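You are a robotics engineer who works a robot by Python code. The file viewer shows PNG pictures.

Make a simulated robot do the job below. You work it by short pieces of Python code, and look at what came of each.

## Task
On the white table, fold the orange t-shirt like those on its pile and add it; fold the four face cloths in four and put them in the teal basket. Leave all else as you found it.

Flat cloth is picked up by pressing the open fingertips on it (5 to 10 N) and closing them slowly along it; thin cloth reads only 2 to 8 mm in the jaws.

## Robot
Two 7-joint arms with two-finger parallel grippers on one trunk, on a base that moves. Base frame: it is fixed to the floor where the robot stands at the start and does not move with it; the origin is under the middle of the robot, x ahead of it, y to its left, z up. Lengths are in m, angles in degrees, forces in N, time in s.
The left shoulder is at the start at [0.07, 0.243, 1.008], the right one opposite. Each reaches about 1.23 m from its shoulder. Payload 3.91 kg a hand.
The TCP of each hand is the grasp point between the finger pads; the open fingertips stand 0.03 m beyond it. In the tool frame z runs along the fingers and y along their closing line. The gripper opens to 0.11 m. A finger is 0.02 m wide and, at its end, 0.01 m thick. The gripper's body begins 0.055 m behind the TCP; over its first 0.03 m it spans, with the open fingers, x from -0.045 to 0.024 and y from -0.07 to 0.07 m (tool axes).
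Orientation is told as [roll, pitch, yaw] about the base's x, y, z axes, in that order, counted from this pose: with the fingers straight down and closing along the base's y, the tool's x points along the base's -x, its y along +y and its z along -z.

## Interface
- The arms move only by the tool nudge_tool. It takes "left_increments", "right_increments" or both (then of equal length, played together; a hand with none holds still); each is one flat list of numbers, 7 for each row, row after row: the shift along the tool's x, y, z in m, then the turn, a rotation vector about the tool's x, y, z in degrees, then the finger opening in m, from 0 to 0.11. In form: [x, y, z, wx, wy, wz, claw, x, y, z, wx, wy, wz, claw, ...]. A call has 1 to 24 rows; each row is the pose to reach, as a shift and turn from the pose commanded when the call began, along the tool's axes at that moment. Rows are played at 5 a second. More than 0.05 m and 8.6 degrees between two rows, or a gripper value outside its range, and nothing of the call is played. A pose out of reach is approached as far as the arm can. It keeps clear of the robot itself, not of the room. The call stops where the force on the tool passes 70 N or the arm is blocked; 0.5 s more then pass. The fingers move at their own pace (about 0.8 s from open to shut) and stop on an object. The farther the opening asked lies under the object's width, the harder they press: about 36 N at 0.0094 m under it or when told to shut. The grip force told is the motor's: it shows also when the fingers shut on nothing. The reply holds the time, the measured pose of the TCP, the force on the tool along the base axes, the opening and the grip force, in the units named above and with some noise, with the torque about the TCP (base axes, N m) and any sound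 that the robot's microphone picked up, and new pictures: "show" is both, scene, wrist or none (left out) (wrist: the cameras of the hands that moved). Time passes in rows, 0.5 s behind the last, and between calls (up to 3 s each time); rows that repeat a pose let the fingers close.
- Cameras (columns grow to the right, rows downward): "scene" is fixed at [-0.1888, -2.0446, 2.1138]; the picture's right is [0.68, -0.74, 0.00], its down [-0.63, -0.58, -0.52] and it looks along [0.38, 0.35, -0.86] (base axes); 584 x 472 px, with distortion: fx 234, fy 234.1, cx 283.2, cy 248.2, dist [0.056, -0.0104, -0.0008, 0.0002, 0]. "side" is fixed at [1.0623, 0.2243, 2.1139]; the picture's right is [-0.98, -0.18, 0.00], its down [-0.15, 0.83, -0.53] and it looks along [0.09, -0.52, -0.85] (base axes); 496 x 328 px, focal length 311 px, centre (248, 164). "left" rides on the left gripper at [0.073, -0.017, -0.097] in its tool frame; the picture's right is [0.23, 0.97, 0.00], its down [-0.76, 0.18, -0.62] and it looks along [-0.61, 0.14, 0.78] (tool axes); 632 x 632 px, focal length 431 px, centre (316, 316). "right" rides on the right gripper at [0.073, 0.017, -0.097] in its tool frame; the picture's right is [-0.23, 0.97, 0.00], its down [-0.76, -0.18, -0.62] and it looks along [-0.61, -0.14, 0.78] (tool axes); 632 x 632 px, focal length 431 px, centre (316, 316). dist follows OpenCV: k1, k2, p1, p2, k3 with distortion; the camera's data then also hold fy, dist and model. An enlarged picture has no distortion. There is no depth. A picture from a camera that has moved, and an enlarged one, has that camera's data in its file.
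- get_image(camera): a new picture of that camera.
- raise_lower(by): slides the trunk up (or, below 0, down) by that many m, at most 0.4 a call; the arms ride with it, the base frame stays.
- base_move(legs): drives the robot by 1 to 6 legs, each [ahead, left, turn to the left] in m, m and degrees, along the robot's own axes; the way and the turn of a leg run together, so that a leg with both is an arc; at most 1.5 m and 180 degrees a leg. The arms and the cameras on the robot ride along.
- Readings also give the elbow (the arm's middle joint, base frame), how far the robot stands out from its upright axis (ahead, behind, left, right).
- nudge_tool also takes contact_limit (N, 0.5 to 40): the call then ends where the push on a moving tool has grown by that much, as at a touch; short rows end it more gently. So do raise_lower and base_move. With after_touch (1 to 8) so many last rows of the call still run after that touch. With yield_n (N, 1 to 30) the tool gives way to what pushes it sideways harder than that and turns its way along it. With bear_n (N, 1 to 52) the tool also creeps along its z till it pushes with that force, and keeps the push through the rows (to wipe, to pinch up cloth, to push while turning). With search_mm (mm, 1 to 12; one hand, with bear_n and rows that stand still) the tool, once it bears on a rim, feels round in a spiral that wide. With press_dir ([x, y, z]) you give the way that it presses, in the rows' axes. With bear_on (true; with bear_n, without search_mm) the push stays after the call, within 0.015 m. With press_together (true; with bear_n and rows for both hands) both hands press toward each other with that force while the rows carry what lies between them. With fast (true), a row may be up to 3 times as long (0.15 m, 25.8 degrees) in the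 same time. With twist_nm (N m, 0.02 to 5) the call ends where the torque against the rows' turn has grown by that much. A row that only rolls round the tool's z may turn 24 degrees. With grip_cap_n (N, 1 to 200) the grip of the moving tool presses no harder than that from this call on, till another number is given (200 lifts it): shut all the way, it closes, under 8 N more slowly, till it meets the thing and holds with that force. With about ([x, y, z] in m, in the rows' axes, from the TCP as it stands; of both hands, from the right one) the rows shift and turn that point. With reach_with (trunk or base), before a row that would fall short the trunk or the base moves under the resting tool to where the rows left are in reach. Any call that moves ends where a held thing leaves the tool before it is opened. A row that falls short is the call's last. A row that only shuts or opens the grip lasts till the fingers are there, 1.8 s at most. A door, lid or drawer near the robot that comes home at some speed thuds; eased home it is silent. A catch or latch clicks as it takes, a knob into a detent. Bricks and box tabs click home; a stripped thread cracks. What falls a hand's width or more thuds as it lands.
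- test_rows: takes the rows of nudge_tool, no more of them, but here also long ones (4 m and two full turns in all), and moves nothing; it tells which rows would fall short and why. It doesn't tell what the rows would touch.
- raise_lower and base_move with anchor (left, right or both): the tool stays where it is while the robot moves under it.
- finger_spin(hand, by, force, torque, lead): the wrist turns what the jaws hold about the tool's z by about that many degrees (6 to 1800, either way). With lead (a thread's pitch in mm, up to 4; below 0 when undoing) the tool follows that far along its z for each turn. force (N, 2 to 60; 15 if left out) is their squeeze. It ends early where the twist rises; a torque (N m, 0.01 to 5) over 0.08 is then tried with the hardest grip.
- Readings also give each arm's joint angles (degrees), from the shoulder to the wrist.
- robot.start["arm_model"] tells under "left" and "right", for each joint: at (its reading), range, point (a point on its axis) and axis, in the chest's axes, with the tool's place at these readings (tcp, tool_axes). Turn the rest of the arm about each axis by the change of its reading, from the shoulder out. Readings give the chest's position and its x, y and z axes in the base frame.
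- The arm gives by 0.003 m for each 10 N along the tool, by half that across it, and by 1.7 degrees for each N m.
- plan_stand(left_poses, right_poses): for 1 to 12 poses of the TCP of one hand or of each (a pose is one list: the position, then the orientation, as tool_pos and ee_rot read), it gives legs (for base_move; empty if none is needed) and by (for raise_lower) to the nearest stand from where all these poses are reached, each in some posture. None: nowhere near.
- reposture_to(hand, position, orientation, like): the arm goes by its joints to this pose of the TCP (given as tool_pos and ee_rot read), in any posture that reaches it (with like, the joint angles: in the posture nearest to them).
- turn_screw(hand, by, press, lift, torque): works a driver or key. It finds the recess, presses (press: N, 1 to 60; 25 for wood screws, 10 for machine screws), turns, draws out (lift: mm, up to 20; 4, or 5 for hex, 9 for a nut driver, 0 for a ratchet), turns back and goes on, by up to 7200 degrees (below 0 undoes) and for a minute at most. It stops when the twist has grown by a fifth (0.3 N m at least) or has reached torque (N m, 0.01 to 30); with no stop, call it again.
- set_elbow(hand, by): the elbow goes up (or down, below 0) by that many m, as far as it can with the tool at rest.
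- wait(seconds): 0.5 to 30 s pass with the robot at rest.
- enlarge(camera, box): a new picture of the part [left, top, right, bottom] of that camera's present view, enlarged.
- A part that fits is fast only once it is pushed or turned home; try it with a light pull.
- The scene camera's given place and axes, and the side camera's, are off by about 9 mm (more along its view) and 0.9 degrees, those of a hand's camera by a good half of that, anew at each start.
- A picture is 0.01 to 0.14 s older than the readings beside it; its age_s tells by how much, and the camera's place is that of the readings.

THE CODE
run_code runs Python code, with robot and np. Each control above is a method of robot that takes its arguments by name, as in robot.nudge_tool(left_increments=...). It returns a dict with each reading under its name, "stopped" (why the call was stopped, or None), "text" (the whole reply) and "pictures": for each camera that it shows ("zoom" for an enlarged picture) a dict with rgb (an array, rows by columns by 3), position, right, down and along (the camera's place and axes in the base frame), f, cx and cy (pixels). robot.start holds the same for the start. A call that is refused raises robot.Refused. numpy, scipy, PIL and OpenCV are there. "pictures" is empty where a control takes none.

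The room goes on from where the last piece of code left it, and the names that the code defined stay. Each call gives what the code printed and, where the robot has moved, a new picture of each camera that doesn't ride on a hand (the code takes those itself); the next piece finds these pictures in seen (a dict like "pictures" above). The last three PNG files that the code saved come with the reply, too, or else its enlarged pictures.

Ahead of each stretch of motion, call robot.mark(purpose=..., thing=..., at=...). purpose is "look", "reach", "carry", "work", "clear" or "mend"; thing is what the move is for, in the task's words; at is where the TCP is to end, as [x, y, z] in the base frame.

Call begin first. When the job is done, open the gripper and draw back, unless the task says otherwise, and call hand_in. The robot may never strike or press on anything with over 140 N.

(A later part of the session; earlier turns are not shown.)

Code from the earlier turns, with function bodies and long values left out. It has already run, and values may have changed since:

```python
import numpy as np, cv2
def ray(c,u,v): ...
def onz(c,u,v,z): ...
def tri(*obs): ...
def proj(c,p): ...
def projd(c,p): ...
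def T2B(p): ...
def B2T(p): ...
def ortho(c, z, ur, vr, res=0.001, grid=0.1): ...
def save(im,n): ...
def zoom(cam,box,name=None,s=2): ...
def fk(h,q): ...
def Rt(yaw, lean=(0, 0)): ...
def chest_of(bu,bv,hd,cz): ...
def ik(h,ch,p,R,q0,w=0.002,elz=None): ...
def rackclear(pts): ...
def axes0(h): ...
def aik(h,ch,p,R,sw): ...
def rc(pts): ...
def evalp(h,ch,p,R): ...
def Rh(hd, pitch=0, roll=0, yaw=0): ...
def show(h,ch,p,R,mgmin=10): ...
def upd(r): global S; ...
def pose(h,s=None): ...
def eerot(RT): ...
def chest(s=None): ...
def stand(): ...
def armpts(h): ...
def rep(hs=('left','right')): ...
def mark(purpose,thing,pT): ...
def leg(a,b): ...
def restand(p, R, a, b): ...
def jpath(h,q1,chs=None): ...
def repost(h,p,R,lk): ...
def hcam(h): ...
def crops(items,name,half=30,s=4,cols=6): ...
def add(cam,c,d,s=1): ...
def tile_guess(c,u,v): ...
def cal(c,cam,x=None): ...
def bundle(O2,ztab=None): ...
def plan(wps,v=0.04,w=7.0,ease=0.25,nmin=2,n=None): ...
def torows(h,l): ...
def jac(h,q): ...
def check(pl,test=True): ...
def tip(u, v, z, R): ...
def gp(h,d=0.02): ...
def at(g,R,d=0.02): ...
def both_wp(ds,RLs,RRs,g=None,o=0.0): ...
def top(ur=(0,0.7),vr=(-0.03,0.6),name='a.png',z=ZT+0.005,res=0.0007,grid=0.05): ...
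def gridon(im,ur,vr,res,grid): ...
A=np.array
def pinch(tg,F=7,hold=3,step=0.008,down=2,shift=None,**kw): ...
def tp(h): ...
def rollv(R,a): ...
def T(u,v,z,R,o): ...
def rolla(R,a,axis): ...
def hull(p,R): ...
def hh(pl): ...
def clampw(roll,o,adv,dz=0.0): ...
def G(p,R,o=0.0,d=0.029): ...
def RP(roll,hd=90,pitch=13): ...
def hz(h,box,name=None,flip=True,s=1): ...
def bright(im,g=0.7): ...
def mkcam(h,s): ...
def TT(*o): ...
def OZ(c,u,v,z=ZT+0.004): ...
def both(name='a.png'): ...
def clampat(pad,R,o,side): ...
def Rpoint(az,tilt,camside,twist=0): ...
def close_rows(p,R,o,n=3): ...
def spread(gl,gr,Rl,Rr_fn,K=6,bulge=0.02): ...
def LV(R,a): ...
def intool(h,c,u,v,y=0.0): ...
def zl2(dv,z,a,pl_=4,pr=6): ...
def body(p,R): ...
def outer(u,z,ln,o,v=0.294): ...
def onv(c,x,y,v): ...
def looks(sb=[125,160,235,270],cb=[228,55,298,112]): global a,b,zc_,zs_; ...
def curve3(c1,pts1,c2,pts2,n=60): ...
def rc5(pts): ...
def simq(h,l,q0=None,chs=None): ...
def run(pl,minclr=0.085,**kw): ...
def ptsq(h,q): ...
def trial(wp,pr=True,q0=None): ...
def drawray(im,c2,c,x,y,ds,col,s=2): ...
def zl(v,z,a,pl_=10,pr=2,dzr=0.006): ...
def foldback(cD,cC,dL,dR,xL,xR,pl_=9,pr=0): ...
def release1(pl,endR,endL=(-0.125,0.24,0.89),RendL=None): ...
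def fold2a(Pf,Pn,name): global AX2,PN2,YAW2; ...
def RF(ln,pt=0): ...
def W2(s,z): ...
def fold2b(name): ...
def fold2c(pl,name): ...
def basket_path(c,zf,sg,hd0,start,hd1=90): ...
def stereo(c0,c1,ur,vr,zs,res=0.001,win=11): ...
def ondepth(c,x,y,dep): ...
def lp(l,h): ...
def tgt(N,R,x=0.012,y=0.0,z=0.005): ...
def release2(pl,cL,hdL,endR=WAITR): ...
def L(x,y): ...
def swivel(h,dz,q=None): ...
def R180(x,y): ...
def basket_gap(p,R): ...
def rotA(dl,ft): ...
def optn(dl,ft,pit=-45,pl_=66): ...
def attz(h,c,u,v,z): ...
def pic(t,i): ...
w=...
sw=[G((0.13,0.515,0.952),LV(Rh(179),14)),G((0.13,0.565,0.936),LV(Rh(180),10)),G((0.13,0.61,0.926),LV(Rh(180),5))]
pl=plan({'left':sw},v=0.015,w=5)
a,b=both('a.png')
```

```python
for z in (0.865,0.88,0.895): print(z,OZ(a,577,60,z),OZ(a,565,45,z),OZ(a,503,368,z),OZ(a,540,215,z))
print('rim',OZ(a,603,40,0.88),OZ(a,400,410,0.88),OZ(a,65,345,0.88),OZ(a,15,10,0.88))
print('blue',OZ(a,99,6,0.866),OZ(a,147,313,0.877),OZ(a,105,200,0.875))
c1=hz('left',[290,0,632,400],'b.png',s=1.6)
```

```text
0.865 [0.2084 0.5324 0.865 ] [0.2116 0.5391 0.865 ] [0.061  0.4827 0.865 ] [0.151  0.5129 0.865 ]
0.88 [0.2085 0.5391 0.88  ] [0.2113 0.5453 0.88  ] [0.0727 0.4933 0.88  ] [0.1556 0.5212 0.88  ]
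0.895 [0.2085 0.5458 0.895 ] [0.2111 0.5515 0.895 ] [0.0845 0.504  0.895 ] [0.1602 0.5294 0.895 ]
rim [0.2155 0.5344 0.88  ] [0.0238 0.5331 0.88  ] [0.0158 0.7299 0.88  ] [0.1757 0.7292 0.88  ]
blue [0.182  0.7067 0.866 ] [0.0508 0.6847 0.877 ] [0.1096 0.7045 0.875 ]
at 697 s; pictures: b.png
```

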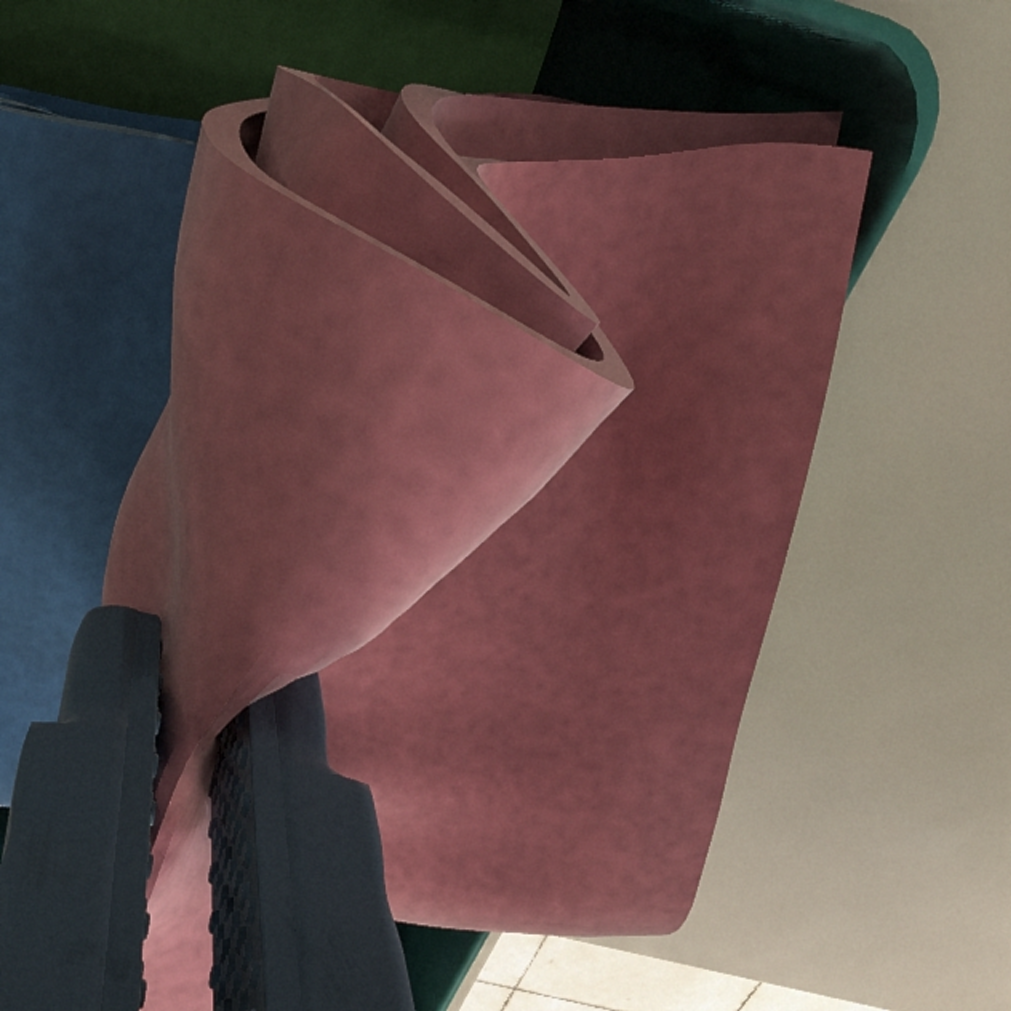

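```python
sw=[G((0.128,0.645,0.917),LV(Rh(180),2)),G((0.127,0.67,0.902),LV(Rh(180),0))]
pl=plan({'left':sw},v=0.011,w=4); check(pl,False); assert simq('left',pl['left'])[3]<0.001
run(pl); rep(['left']); a,b=both('a.png'); c3=hz('right',[70,250,230,390],'c.png',s=1.5)
```

```text
left 8 rows; qend [ 64.  16. -45.  29.  47. -84. 129.] margin [106.  39. 102.  27. 117.  26.  30.] err 0.000 el end [-0.17  0.27  1.2 ] el zmin 1.15 umax -0.17 clr 0.14
left p [0.1275 0.6695 0.9301] z [-0.  0. -1.] y [-0. -1. -0.] open 0.0096 grip 29.8 F [ 0.2  0.6 -0.3] q [ 62.  18. -44.  34.  46. -85. 131.] el [-0.18  0.27  1.19] clr 0.17
t 700.0 stopped None stand [-0.177 -0.397 55.6  ] chest z 1.413 []
at 700 s; pictures: scene, side, a.png, c.png
```

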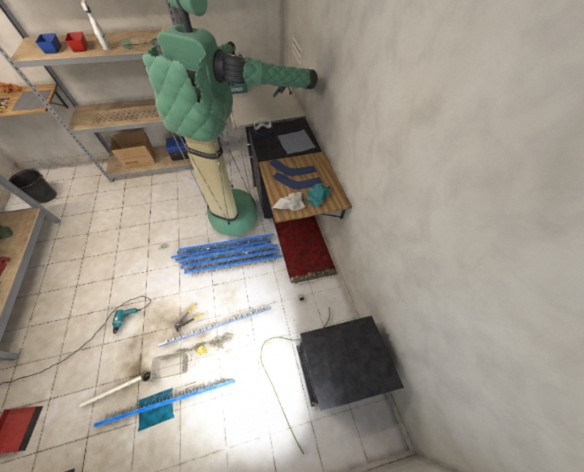

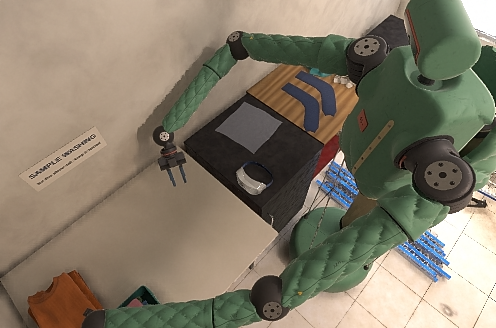

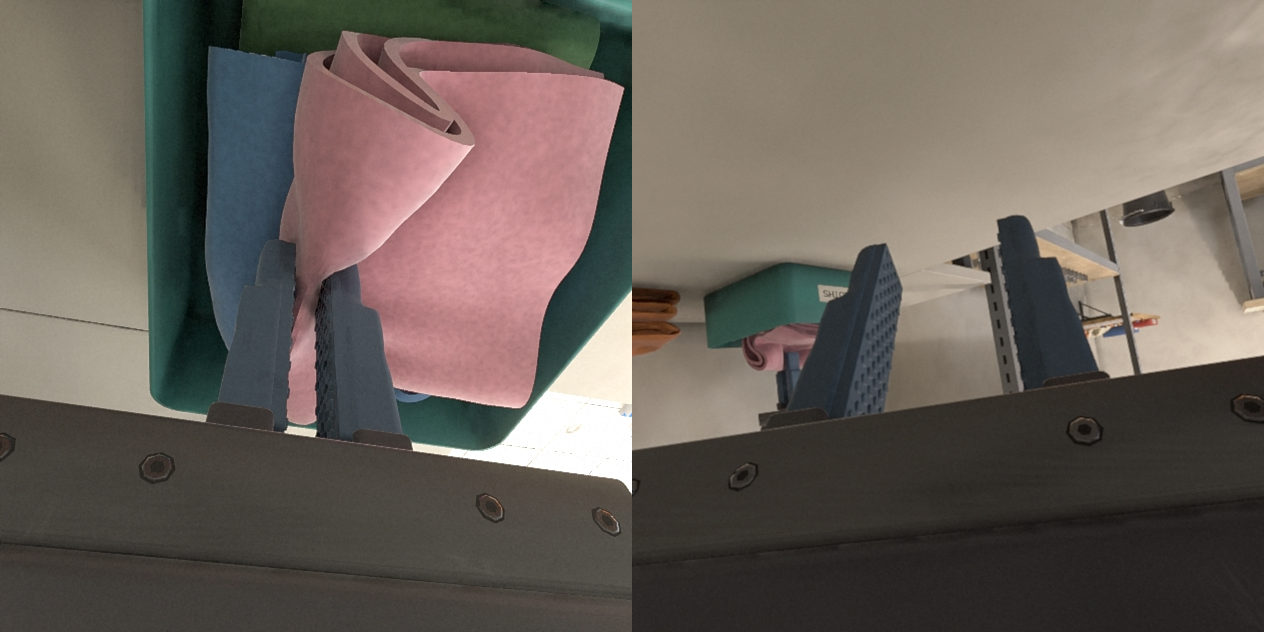

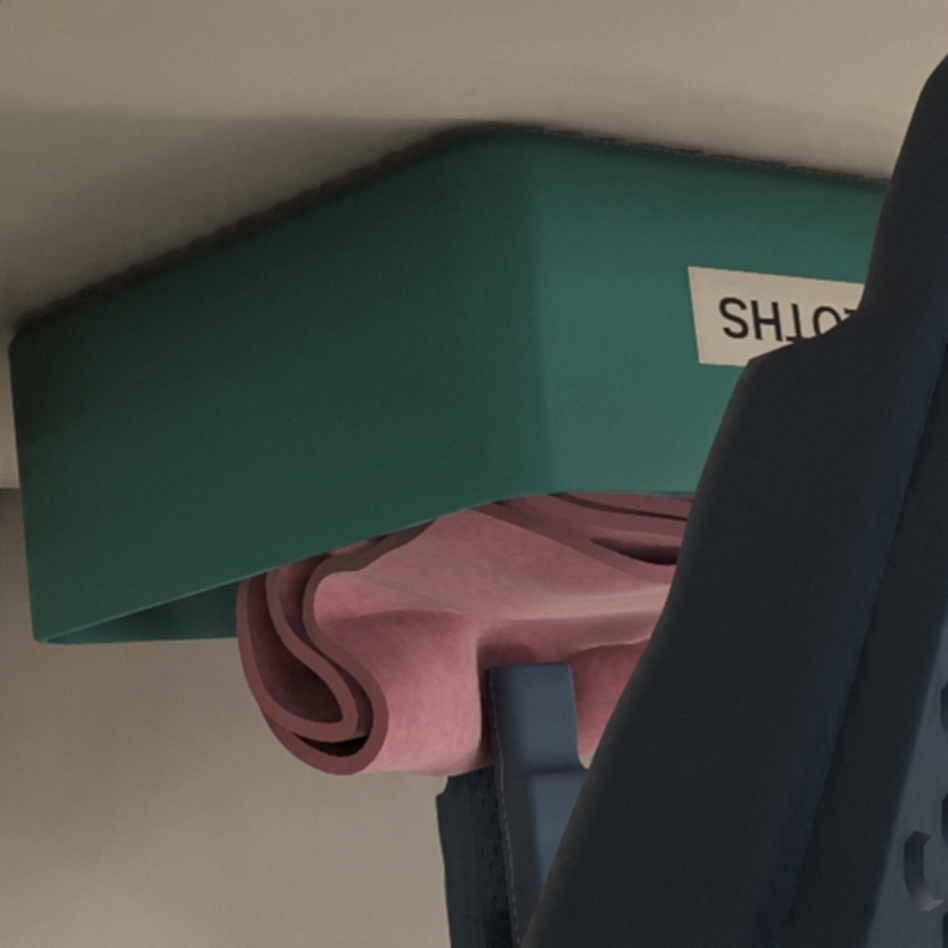

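```python
print(OZ(a,623,88,0.872),OZ(a,527,404,0.895),OZ(a,208,47,0.866))
w={'left':[G((0.127,0.678,0.903),LV(Rh(180),1),0.024),G((0.127,0.693,0.907),LV(Rh(180),6),0.045),G((0.127,0.708,0.912),LV(Rh(180),11),0.066)]}
pl=plan(w,v=0.008,w=3); check(pl,False); assert simq('left',pl['left'])[3]<0.001
mark('clear','pink face cloth',pl['left'][-1][0]); run(pl); rep(['left']); a,b=both('a.png'); c3=hz('right',[70,250,230,390],'c.png',s=1.5)
```

```text
[0.2012 0.5814 0.872 ] [0.0742 0.552  0.895 ] [0.1811 0.715  0.866 ]
left 6 rows; qend [ 63.  18. -47.  32.  41. -76. 132.] margin [106.  39. 100.  26. 118.  32.  40.] err 0.000 el end [-0.18  0.28  1.2 ] el zmin 1.20 umax -0.16 clr 0.16
left p [0.1269 0.7026 0.9405] z [-0.    0.19 -0.98] y [-0.   -0.98 -0.19] open 0.0657 grip 0.1 F [0.2 0.4 0.1] q [ 62.  19. -46.  36.  41. -78. 134.] el [-0.19  0.28  1.19] clr 0.17
t 701.7 stopped None stand [-0.177 -0.397 55.6  ] chest z 1.413 []
at 702 s; pictures: scene, side, a.png, c.png
```

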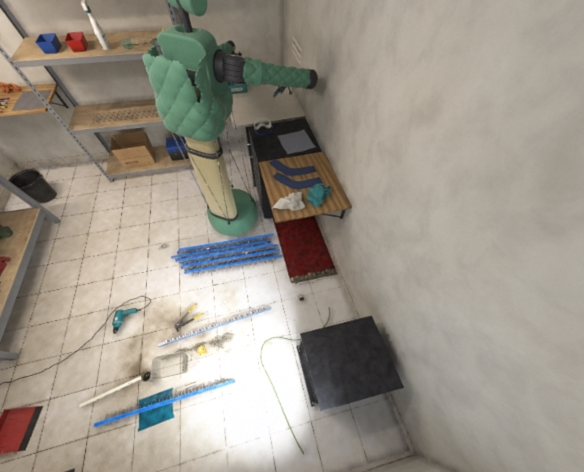

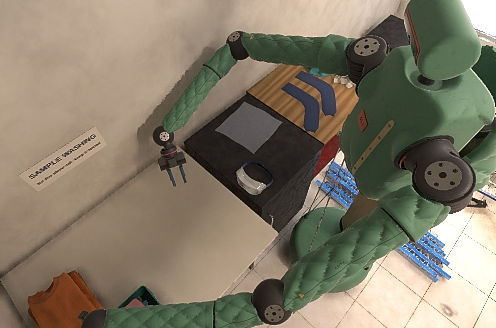

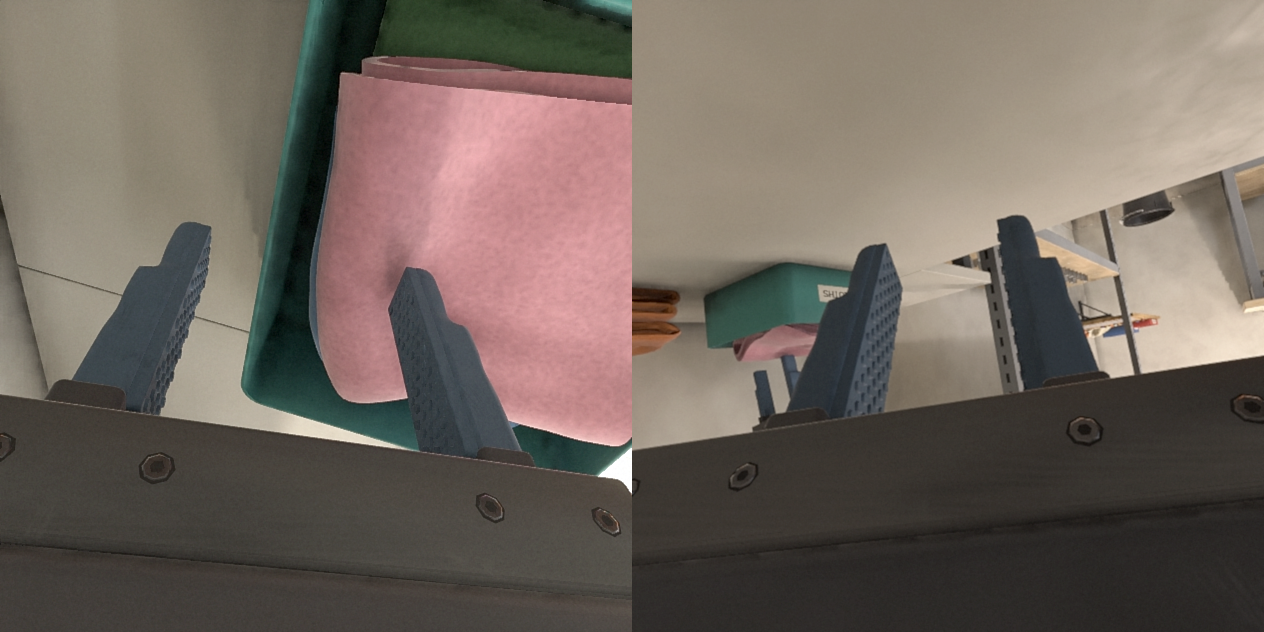

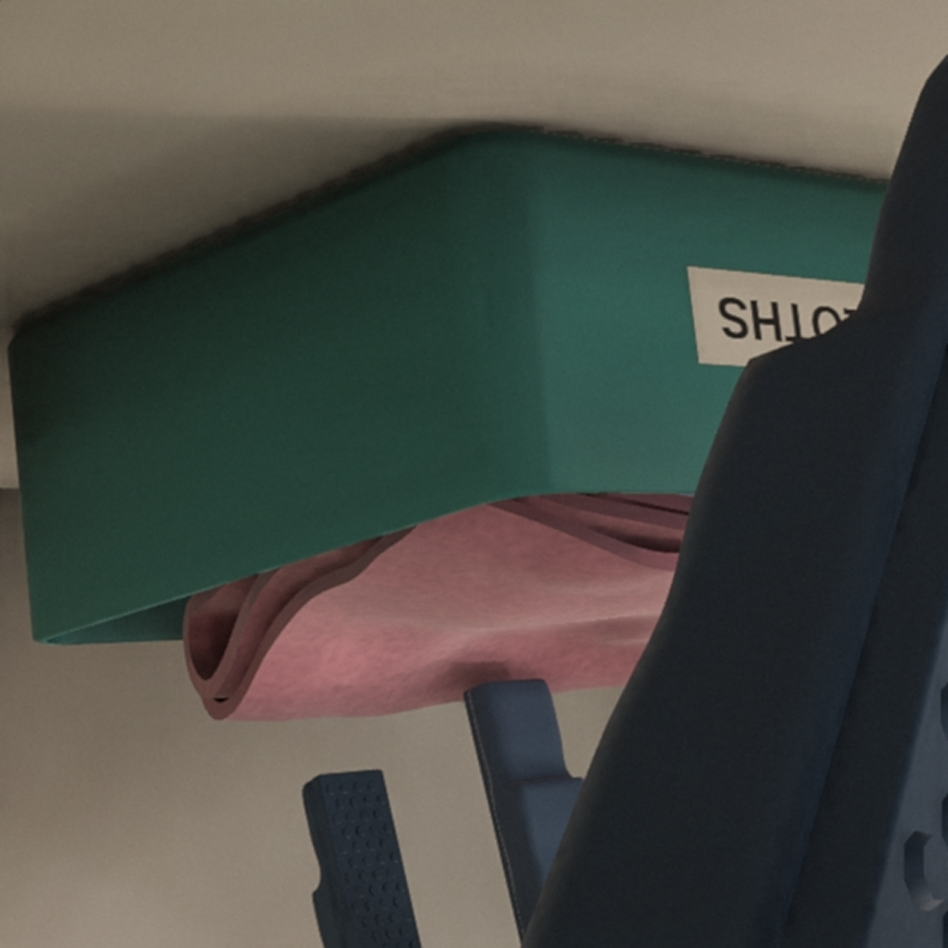

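```python
print('loop corner +u',TT((a,341,73),(c3,215/1.5,716/1.5)))
l700=pic(700,1)
Z,best=stereo(l700,a,(0.06,0.22),(0.55,0.72),np.arange(0.85,0.925,0.001),0.001,13)
print(Z.shape)
for i in range(5,Z.shape[0],15): print(' '.join('%4d'%round((Z[i,j]-0.8)*1000) if best[i,j]>0.5 else '   .' for j in range(5,Z.shape[1],12)))
c4=cal(zoom('scene',[222,72,256,98],'c.png',s=2),'scene'); c5=hz('right',[60,255,290,400],'b.png',s=1.6)
```

```text
loop corner +u (array([0.1827, 0.713 , 0.9012]), [0.0038, 0.0038])
(160, 170)
   .    .    .    .    .    .    .    .    .    .    .    .    .    .
   .    .    .    .    .   50   50   54    .    .    .    .    .    .
   .    .  113    .    .    .    .    .    .    .    .    .    .    .
  51   54    .    .    .    .    .    .    .    .    .    .    .    .
  52   58    .    .    .    .    .    .    .    .    .    .    .    .
  57   64    .    .    .    .    .  111    .    .    .    .    .    .
  57   63    .    .    .    .    .  112  102   92    .    .    .    .
  56   60    .    .    .    .  112  103   99  116  125    .    .    .
 122   67   93    .    .    .   82   72  118  110  109  110  106   97
 119   58   84    .    .  101   98   58    .  106  106  111  113   89
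  52   73   75  121    .   76   76    .    .  100   98  104   83   99
at 702 s; pictures: c.png, b.png
```

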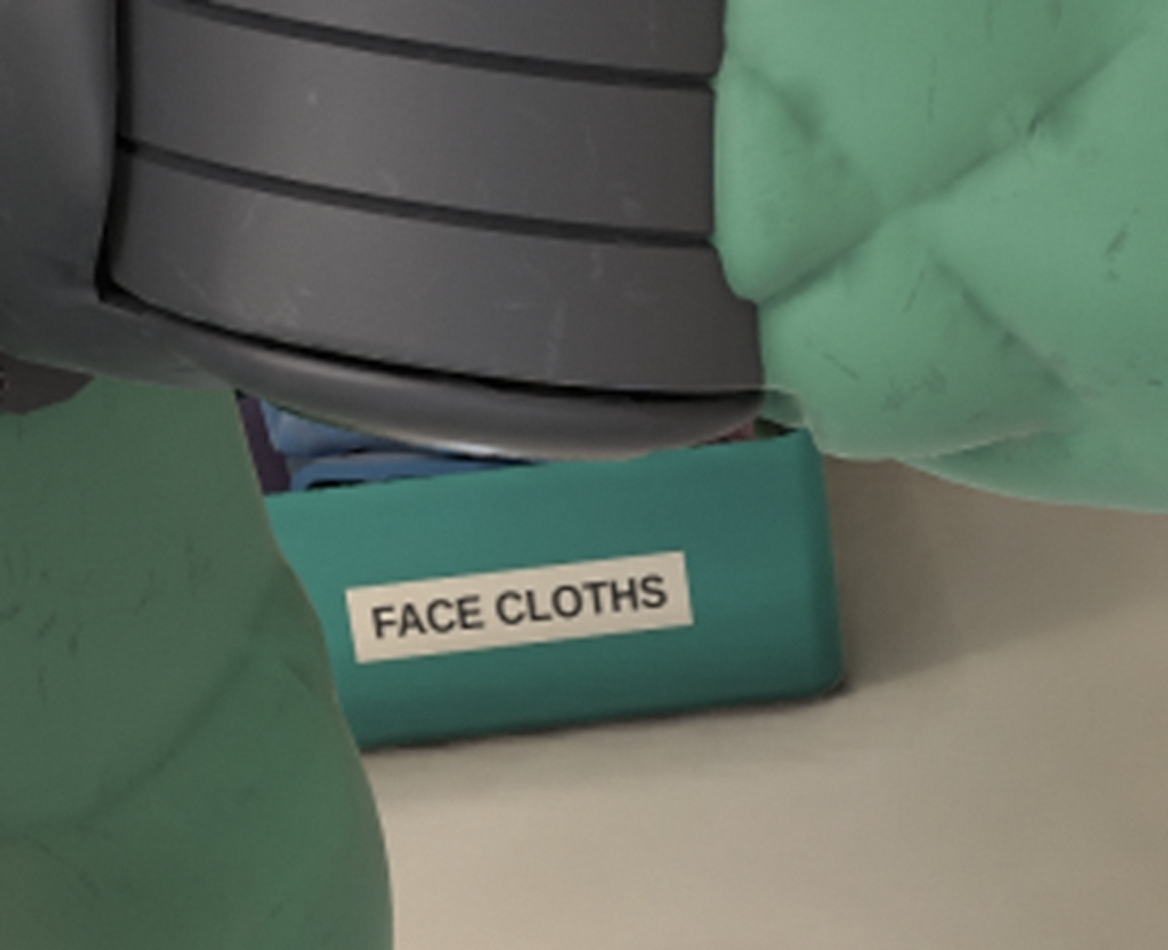

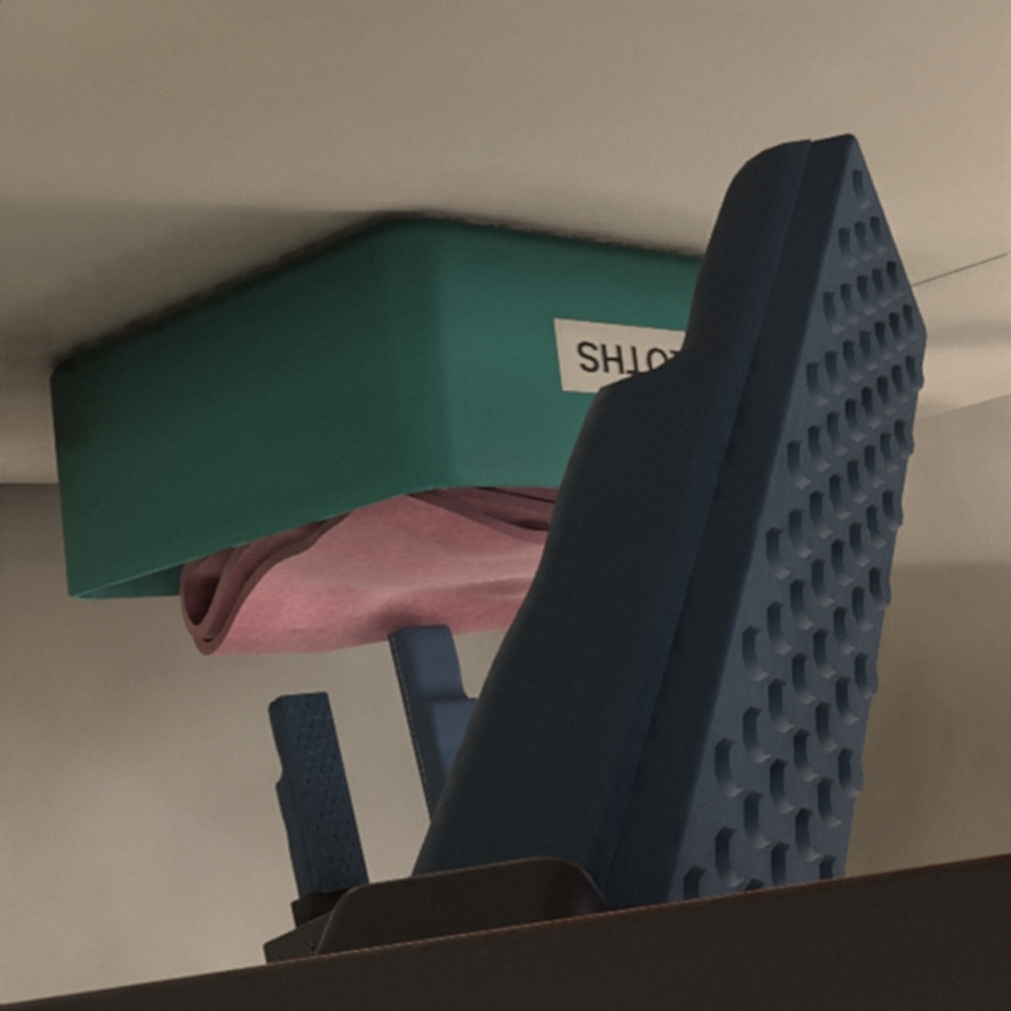

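```python
Rp=LV(Rh(180),1)
w={'left':[G((0.125,0.675,0.922),LV(Rh(180),6),0.06),G((0.123,0.652,0.915),Rp,0.056)]}
pl=plan(w,v=0.016,w=4); p0=pl['left'][-1][0]
pl['left']+=[(p0+A([0,0,-0.008*(i+1)]),Rp,0.056) for i in range(7)]
check(pl,False); assert simq('left',pl['left'])[3]<0.001
mark('work','face cloths in the basket',pl['left'][-1][0]); run(pl,contact_limit=3.5); rep(['left']); a,b=both('a.png'); c3=hz('right',[70,250,230,390],'c.png',s=1.5)
```

```text
left 12 rows; qend [ 59.  17. -45.  33.  45. -82. 132.] margin [107.  40. 101.  31. 118.  28.  38.] err 0.000 el end [-0.18  0.26  1.17] el zmin 1.17 umax -0.18 clr 0.15
STOPPED stopped in row 11 (left hand): the force on the tool changed by as much as was asked; the commanded pose now lies on the row's line, as far along as the tool got
left p [0.1231 0.6517 0.9069] z [-0.    0.02 -1.  ] y [ 0.01 -1.   -0.02] open 0.0558 grip 0.7 F [-0.4  1.4  2.7] q [ 59.  20. -45.  40.  46. -85. 134.] el [-0.21  0.27  1.17] clr 0.17
t 706.5 stopped stopped in row 11 (left hand): the force on the tool changed by as much as was asked; the commanded pose now lies on the row's line, as far along as the tool got stand [-0.177 -0.397 55.6  ] chest z 1.4133 []
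at 706 s; pictures: scene, side, a.png, c.png
```

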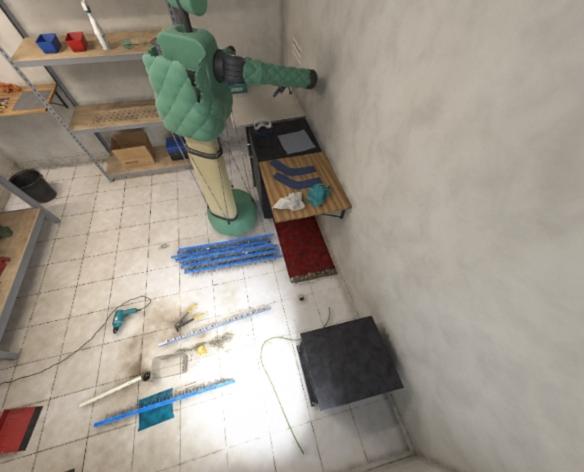

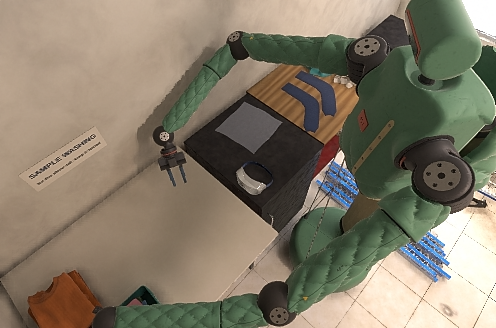

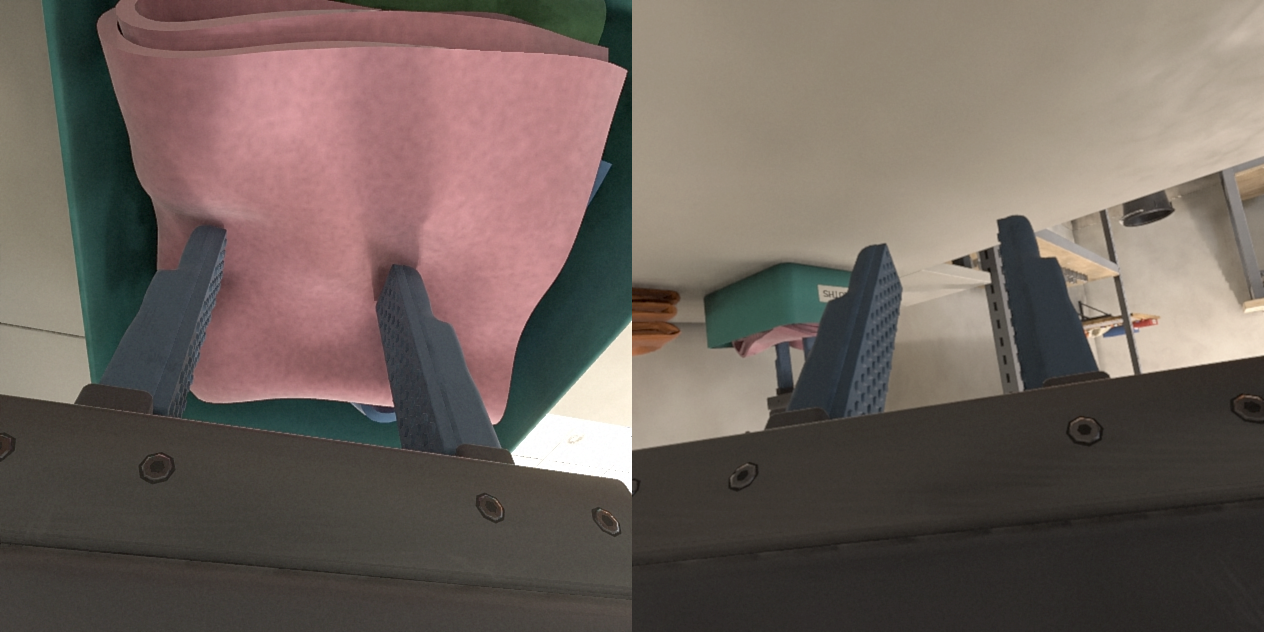

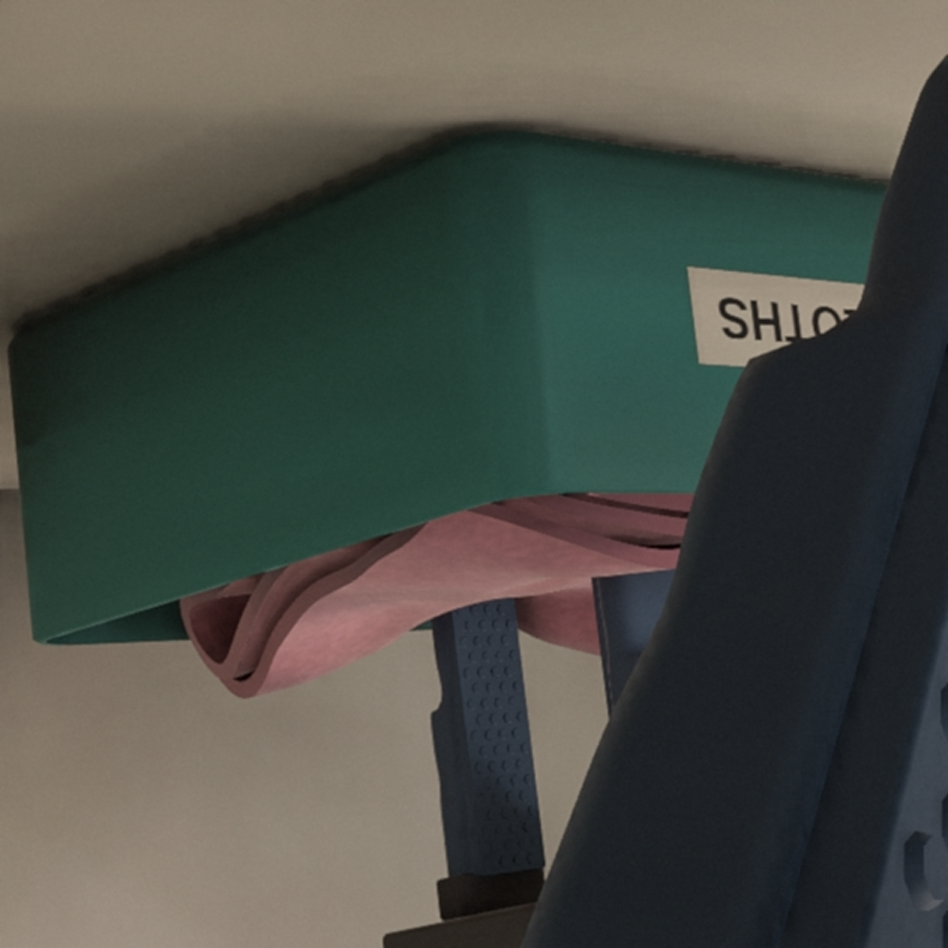

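```python
w={'left':[G((0.123,0.648,0.925),LV(Rh(180),3),0.06),G((0.115,0.60,0.965),LV(Rh(160),12),0.06),G((0.095,0.53,0.965),LV(Rh(122),16),0.06),G((0.075,0.475,0.925),Rh(85,22),0.06)]}
pl=plan(w,v=0.03,w=7); check(pl,False); print(np.round([basket_gap(p,R) for p,R,o in pl['left']],3))
mark('clear','face cloths in the basket',pl['left'][-1][0]); run(pl); rep(['left']); a,b=both('a.png'); c1=hz('left',[170,170,450,400],None); save(cv2.resize(cv2.rotate(bright(c1['rgb'],0.7),cv2.ROTATE_180),None,fx=2,fy=2,interpolation=cv2.INTER_CUBIC),'b.png'); zs2=cal(zoom('side',[95,278,185,328],'c.png'),'side')
```

```text
left 20 rows; qend [ 52.  42. -66.  93.  41. -83.  77.] margin [110.  42.  81.  36. 119.  25.  36.] err 0.000 el end [-0.42  0.28  1.16] el zmin 1.15 umax -0.20 clr 0.11
[0.005 0.019 0.035 0.048 0.061 0.071 0.074 0.073 0.074 0.075 0.078 0.08  0.082 0.082 0.079 0.075 0.071 0.068 0.066 0.065]
left p [0.0734 0.4648 0.9512] z [ 0.04  0.37 -0.93] y [-1.    0.09 -0.01] open 0.0586 grip 0.0 F [-0.2  1.  -0.2] q [ 51.  43. -65.  94.  41. -83.  77.] el [-0.43  0.27  1.16] clr 0.15
t 710.8 stopped None stand [-0.177 -0.397 55.6  ] chest z 1.4139 []
at 711 s; pictures: scene, side, a.png, b.png, c.png
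```

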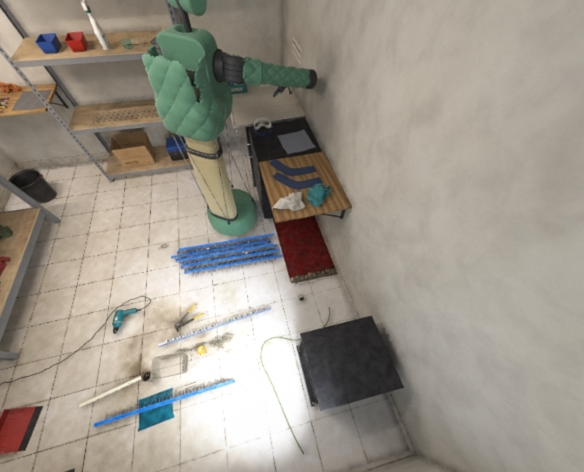

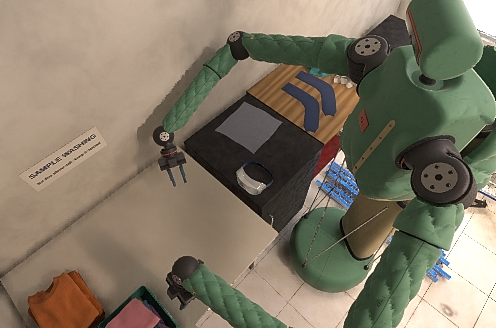

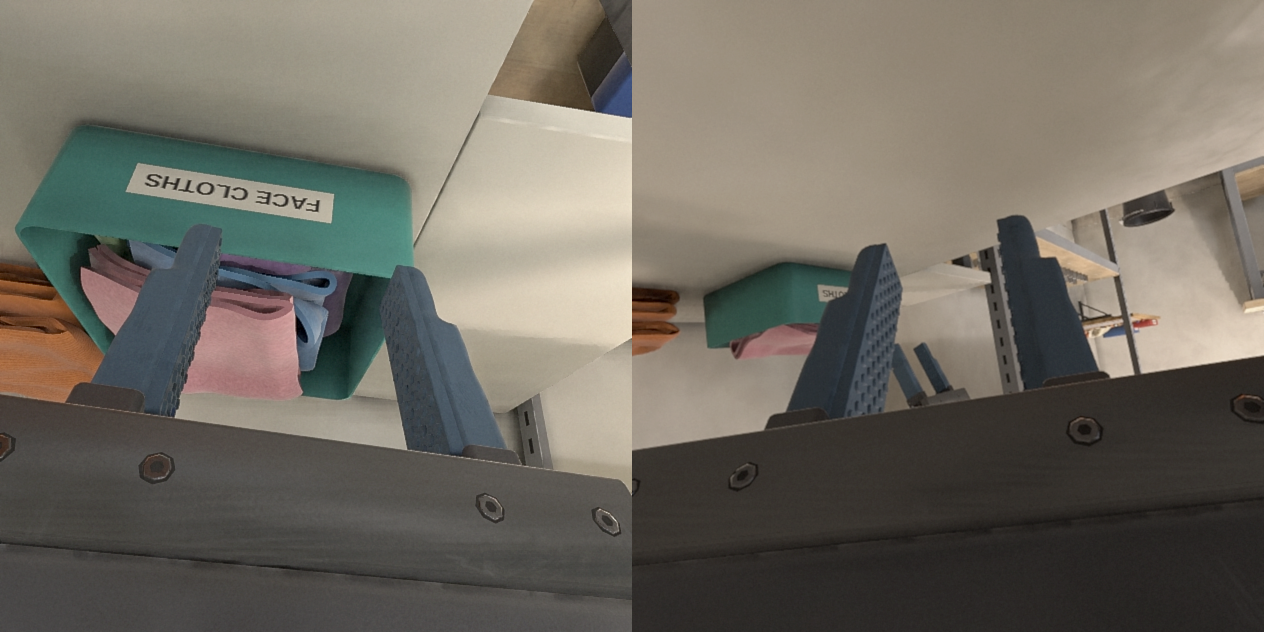

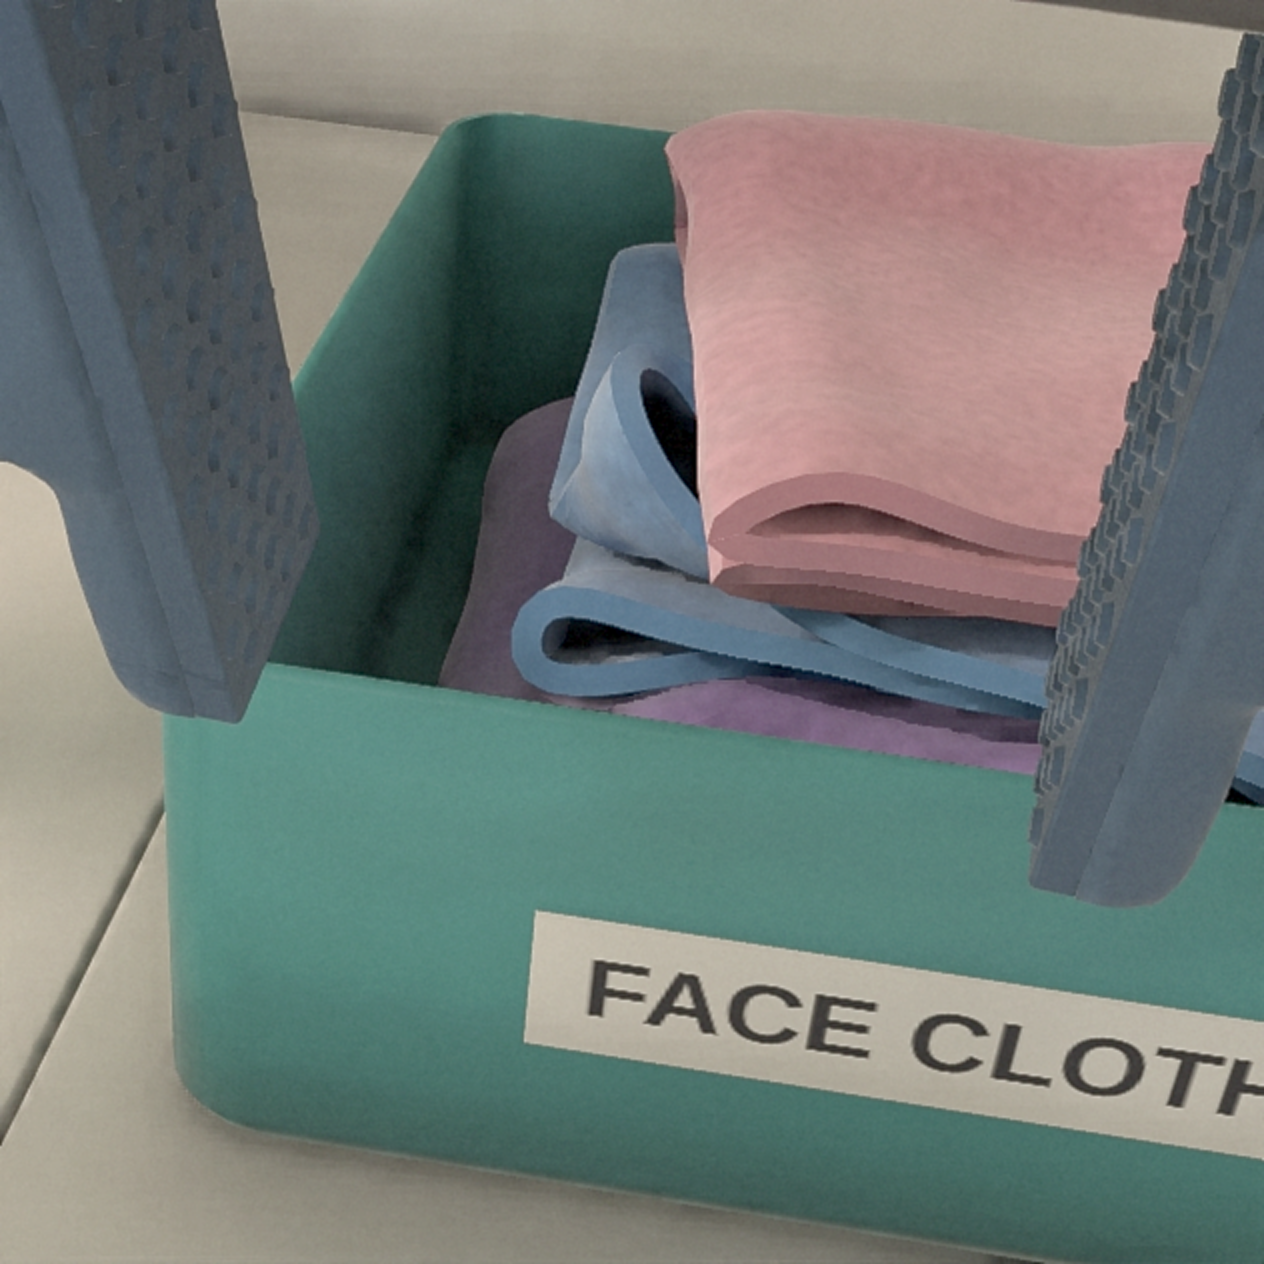

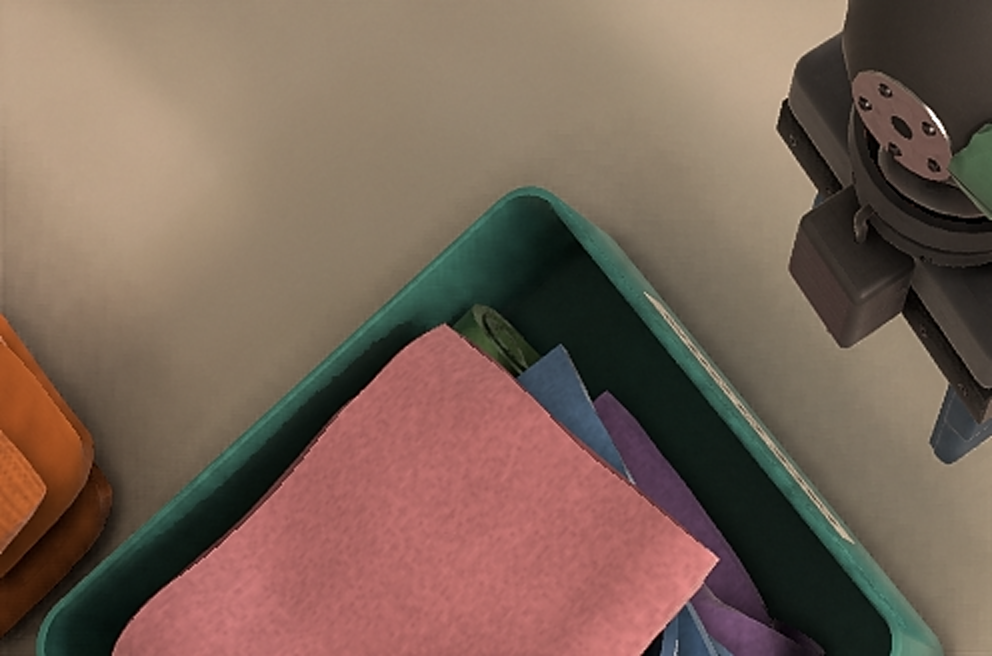

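```python
c1=hz('left',[270,255,370,395],None); im=cv2.resize(cv2.rotate(bright(c1['rgb'],0.65),cv2.ROTATE_180),None,fx=2,fy=2,interpolation=cv2.INTER_CUBIC); save(im,'a.png')
c2=cal(zoom('side',[135,305,175,328],None),'side'); save(cv2.resize(bright(c2['rgb'],0.6),None,fx=3,fy=3,interpolation=cv2.INTER_CUBIC),'b.png')
l706=pic(706.5,1); save(cv2.resize(bright(np.vstack([l706['rgb'][360:460,300:540],l700['rgb'][350:450,340:580]]),0.7),None,fx=5,fy=5,interpolation=cv2.INTER_CUBIC),'c.png')
```

```text
at 711 s; pictures: a.png, b.png, c.png
```

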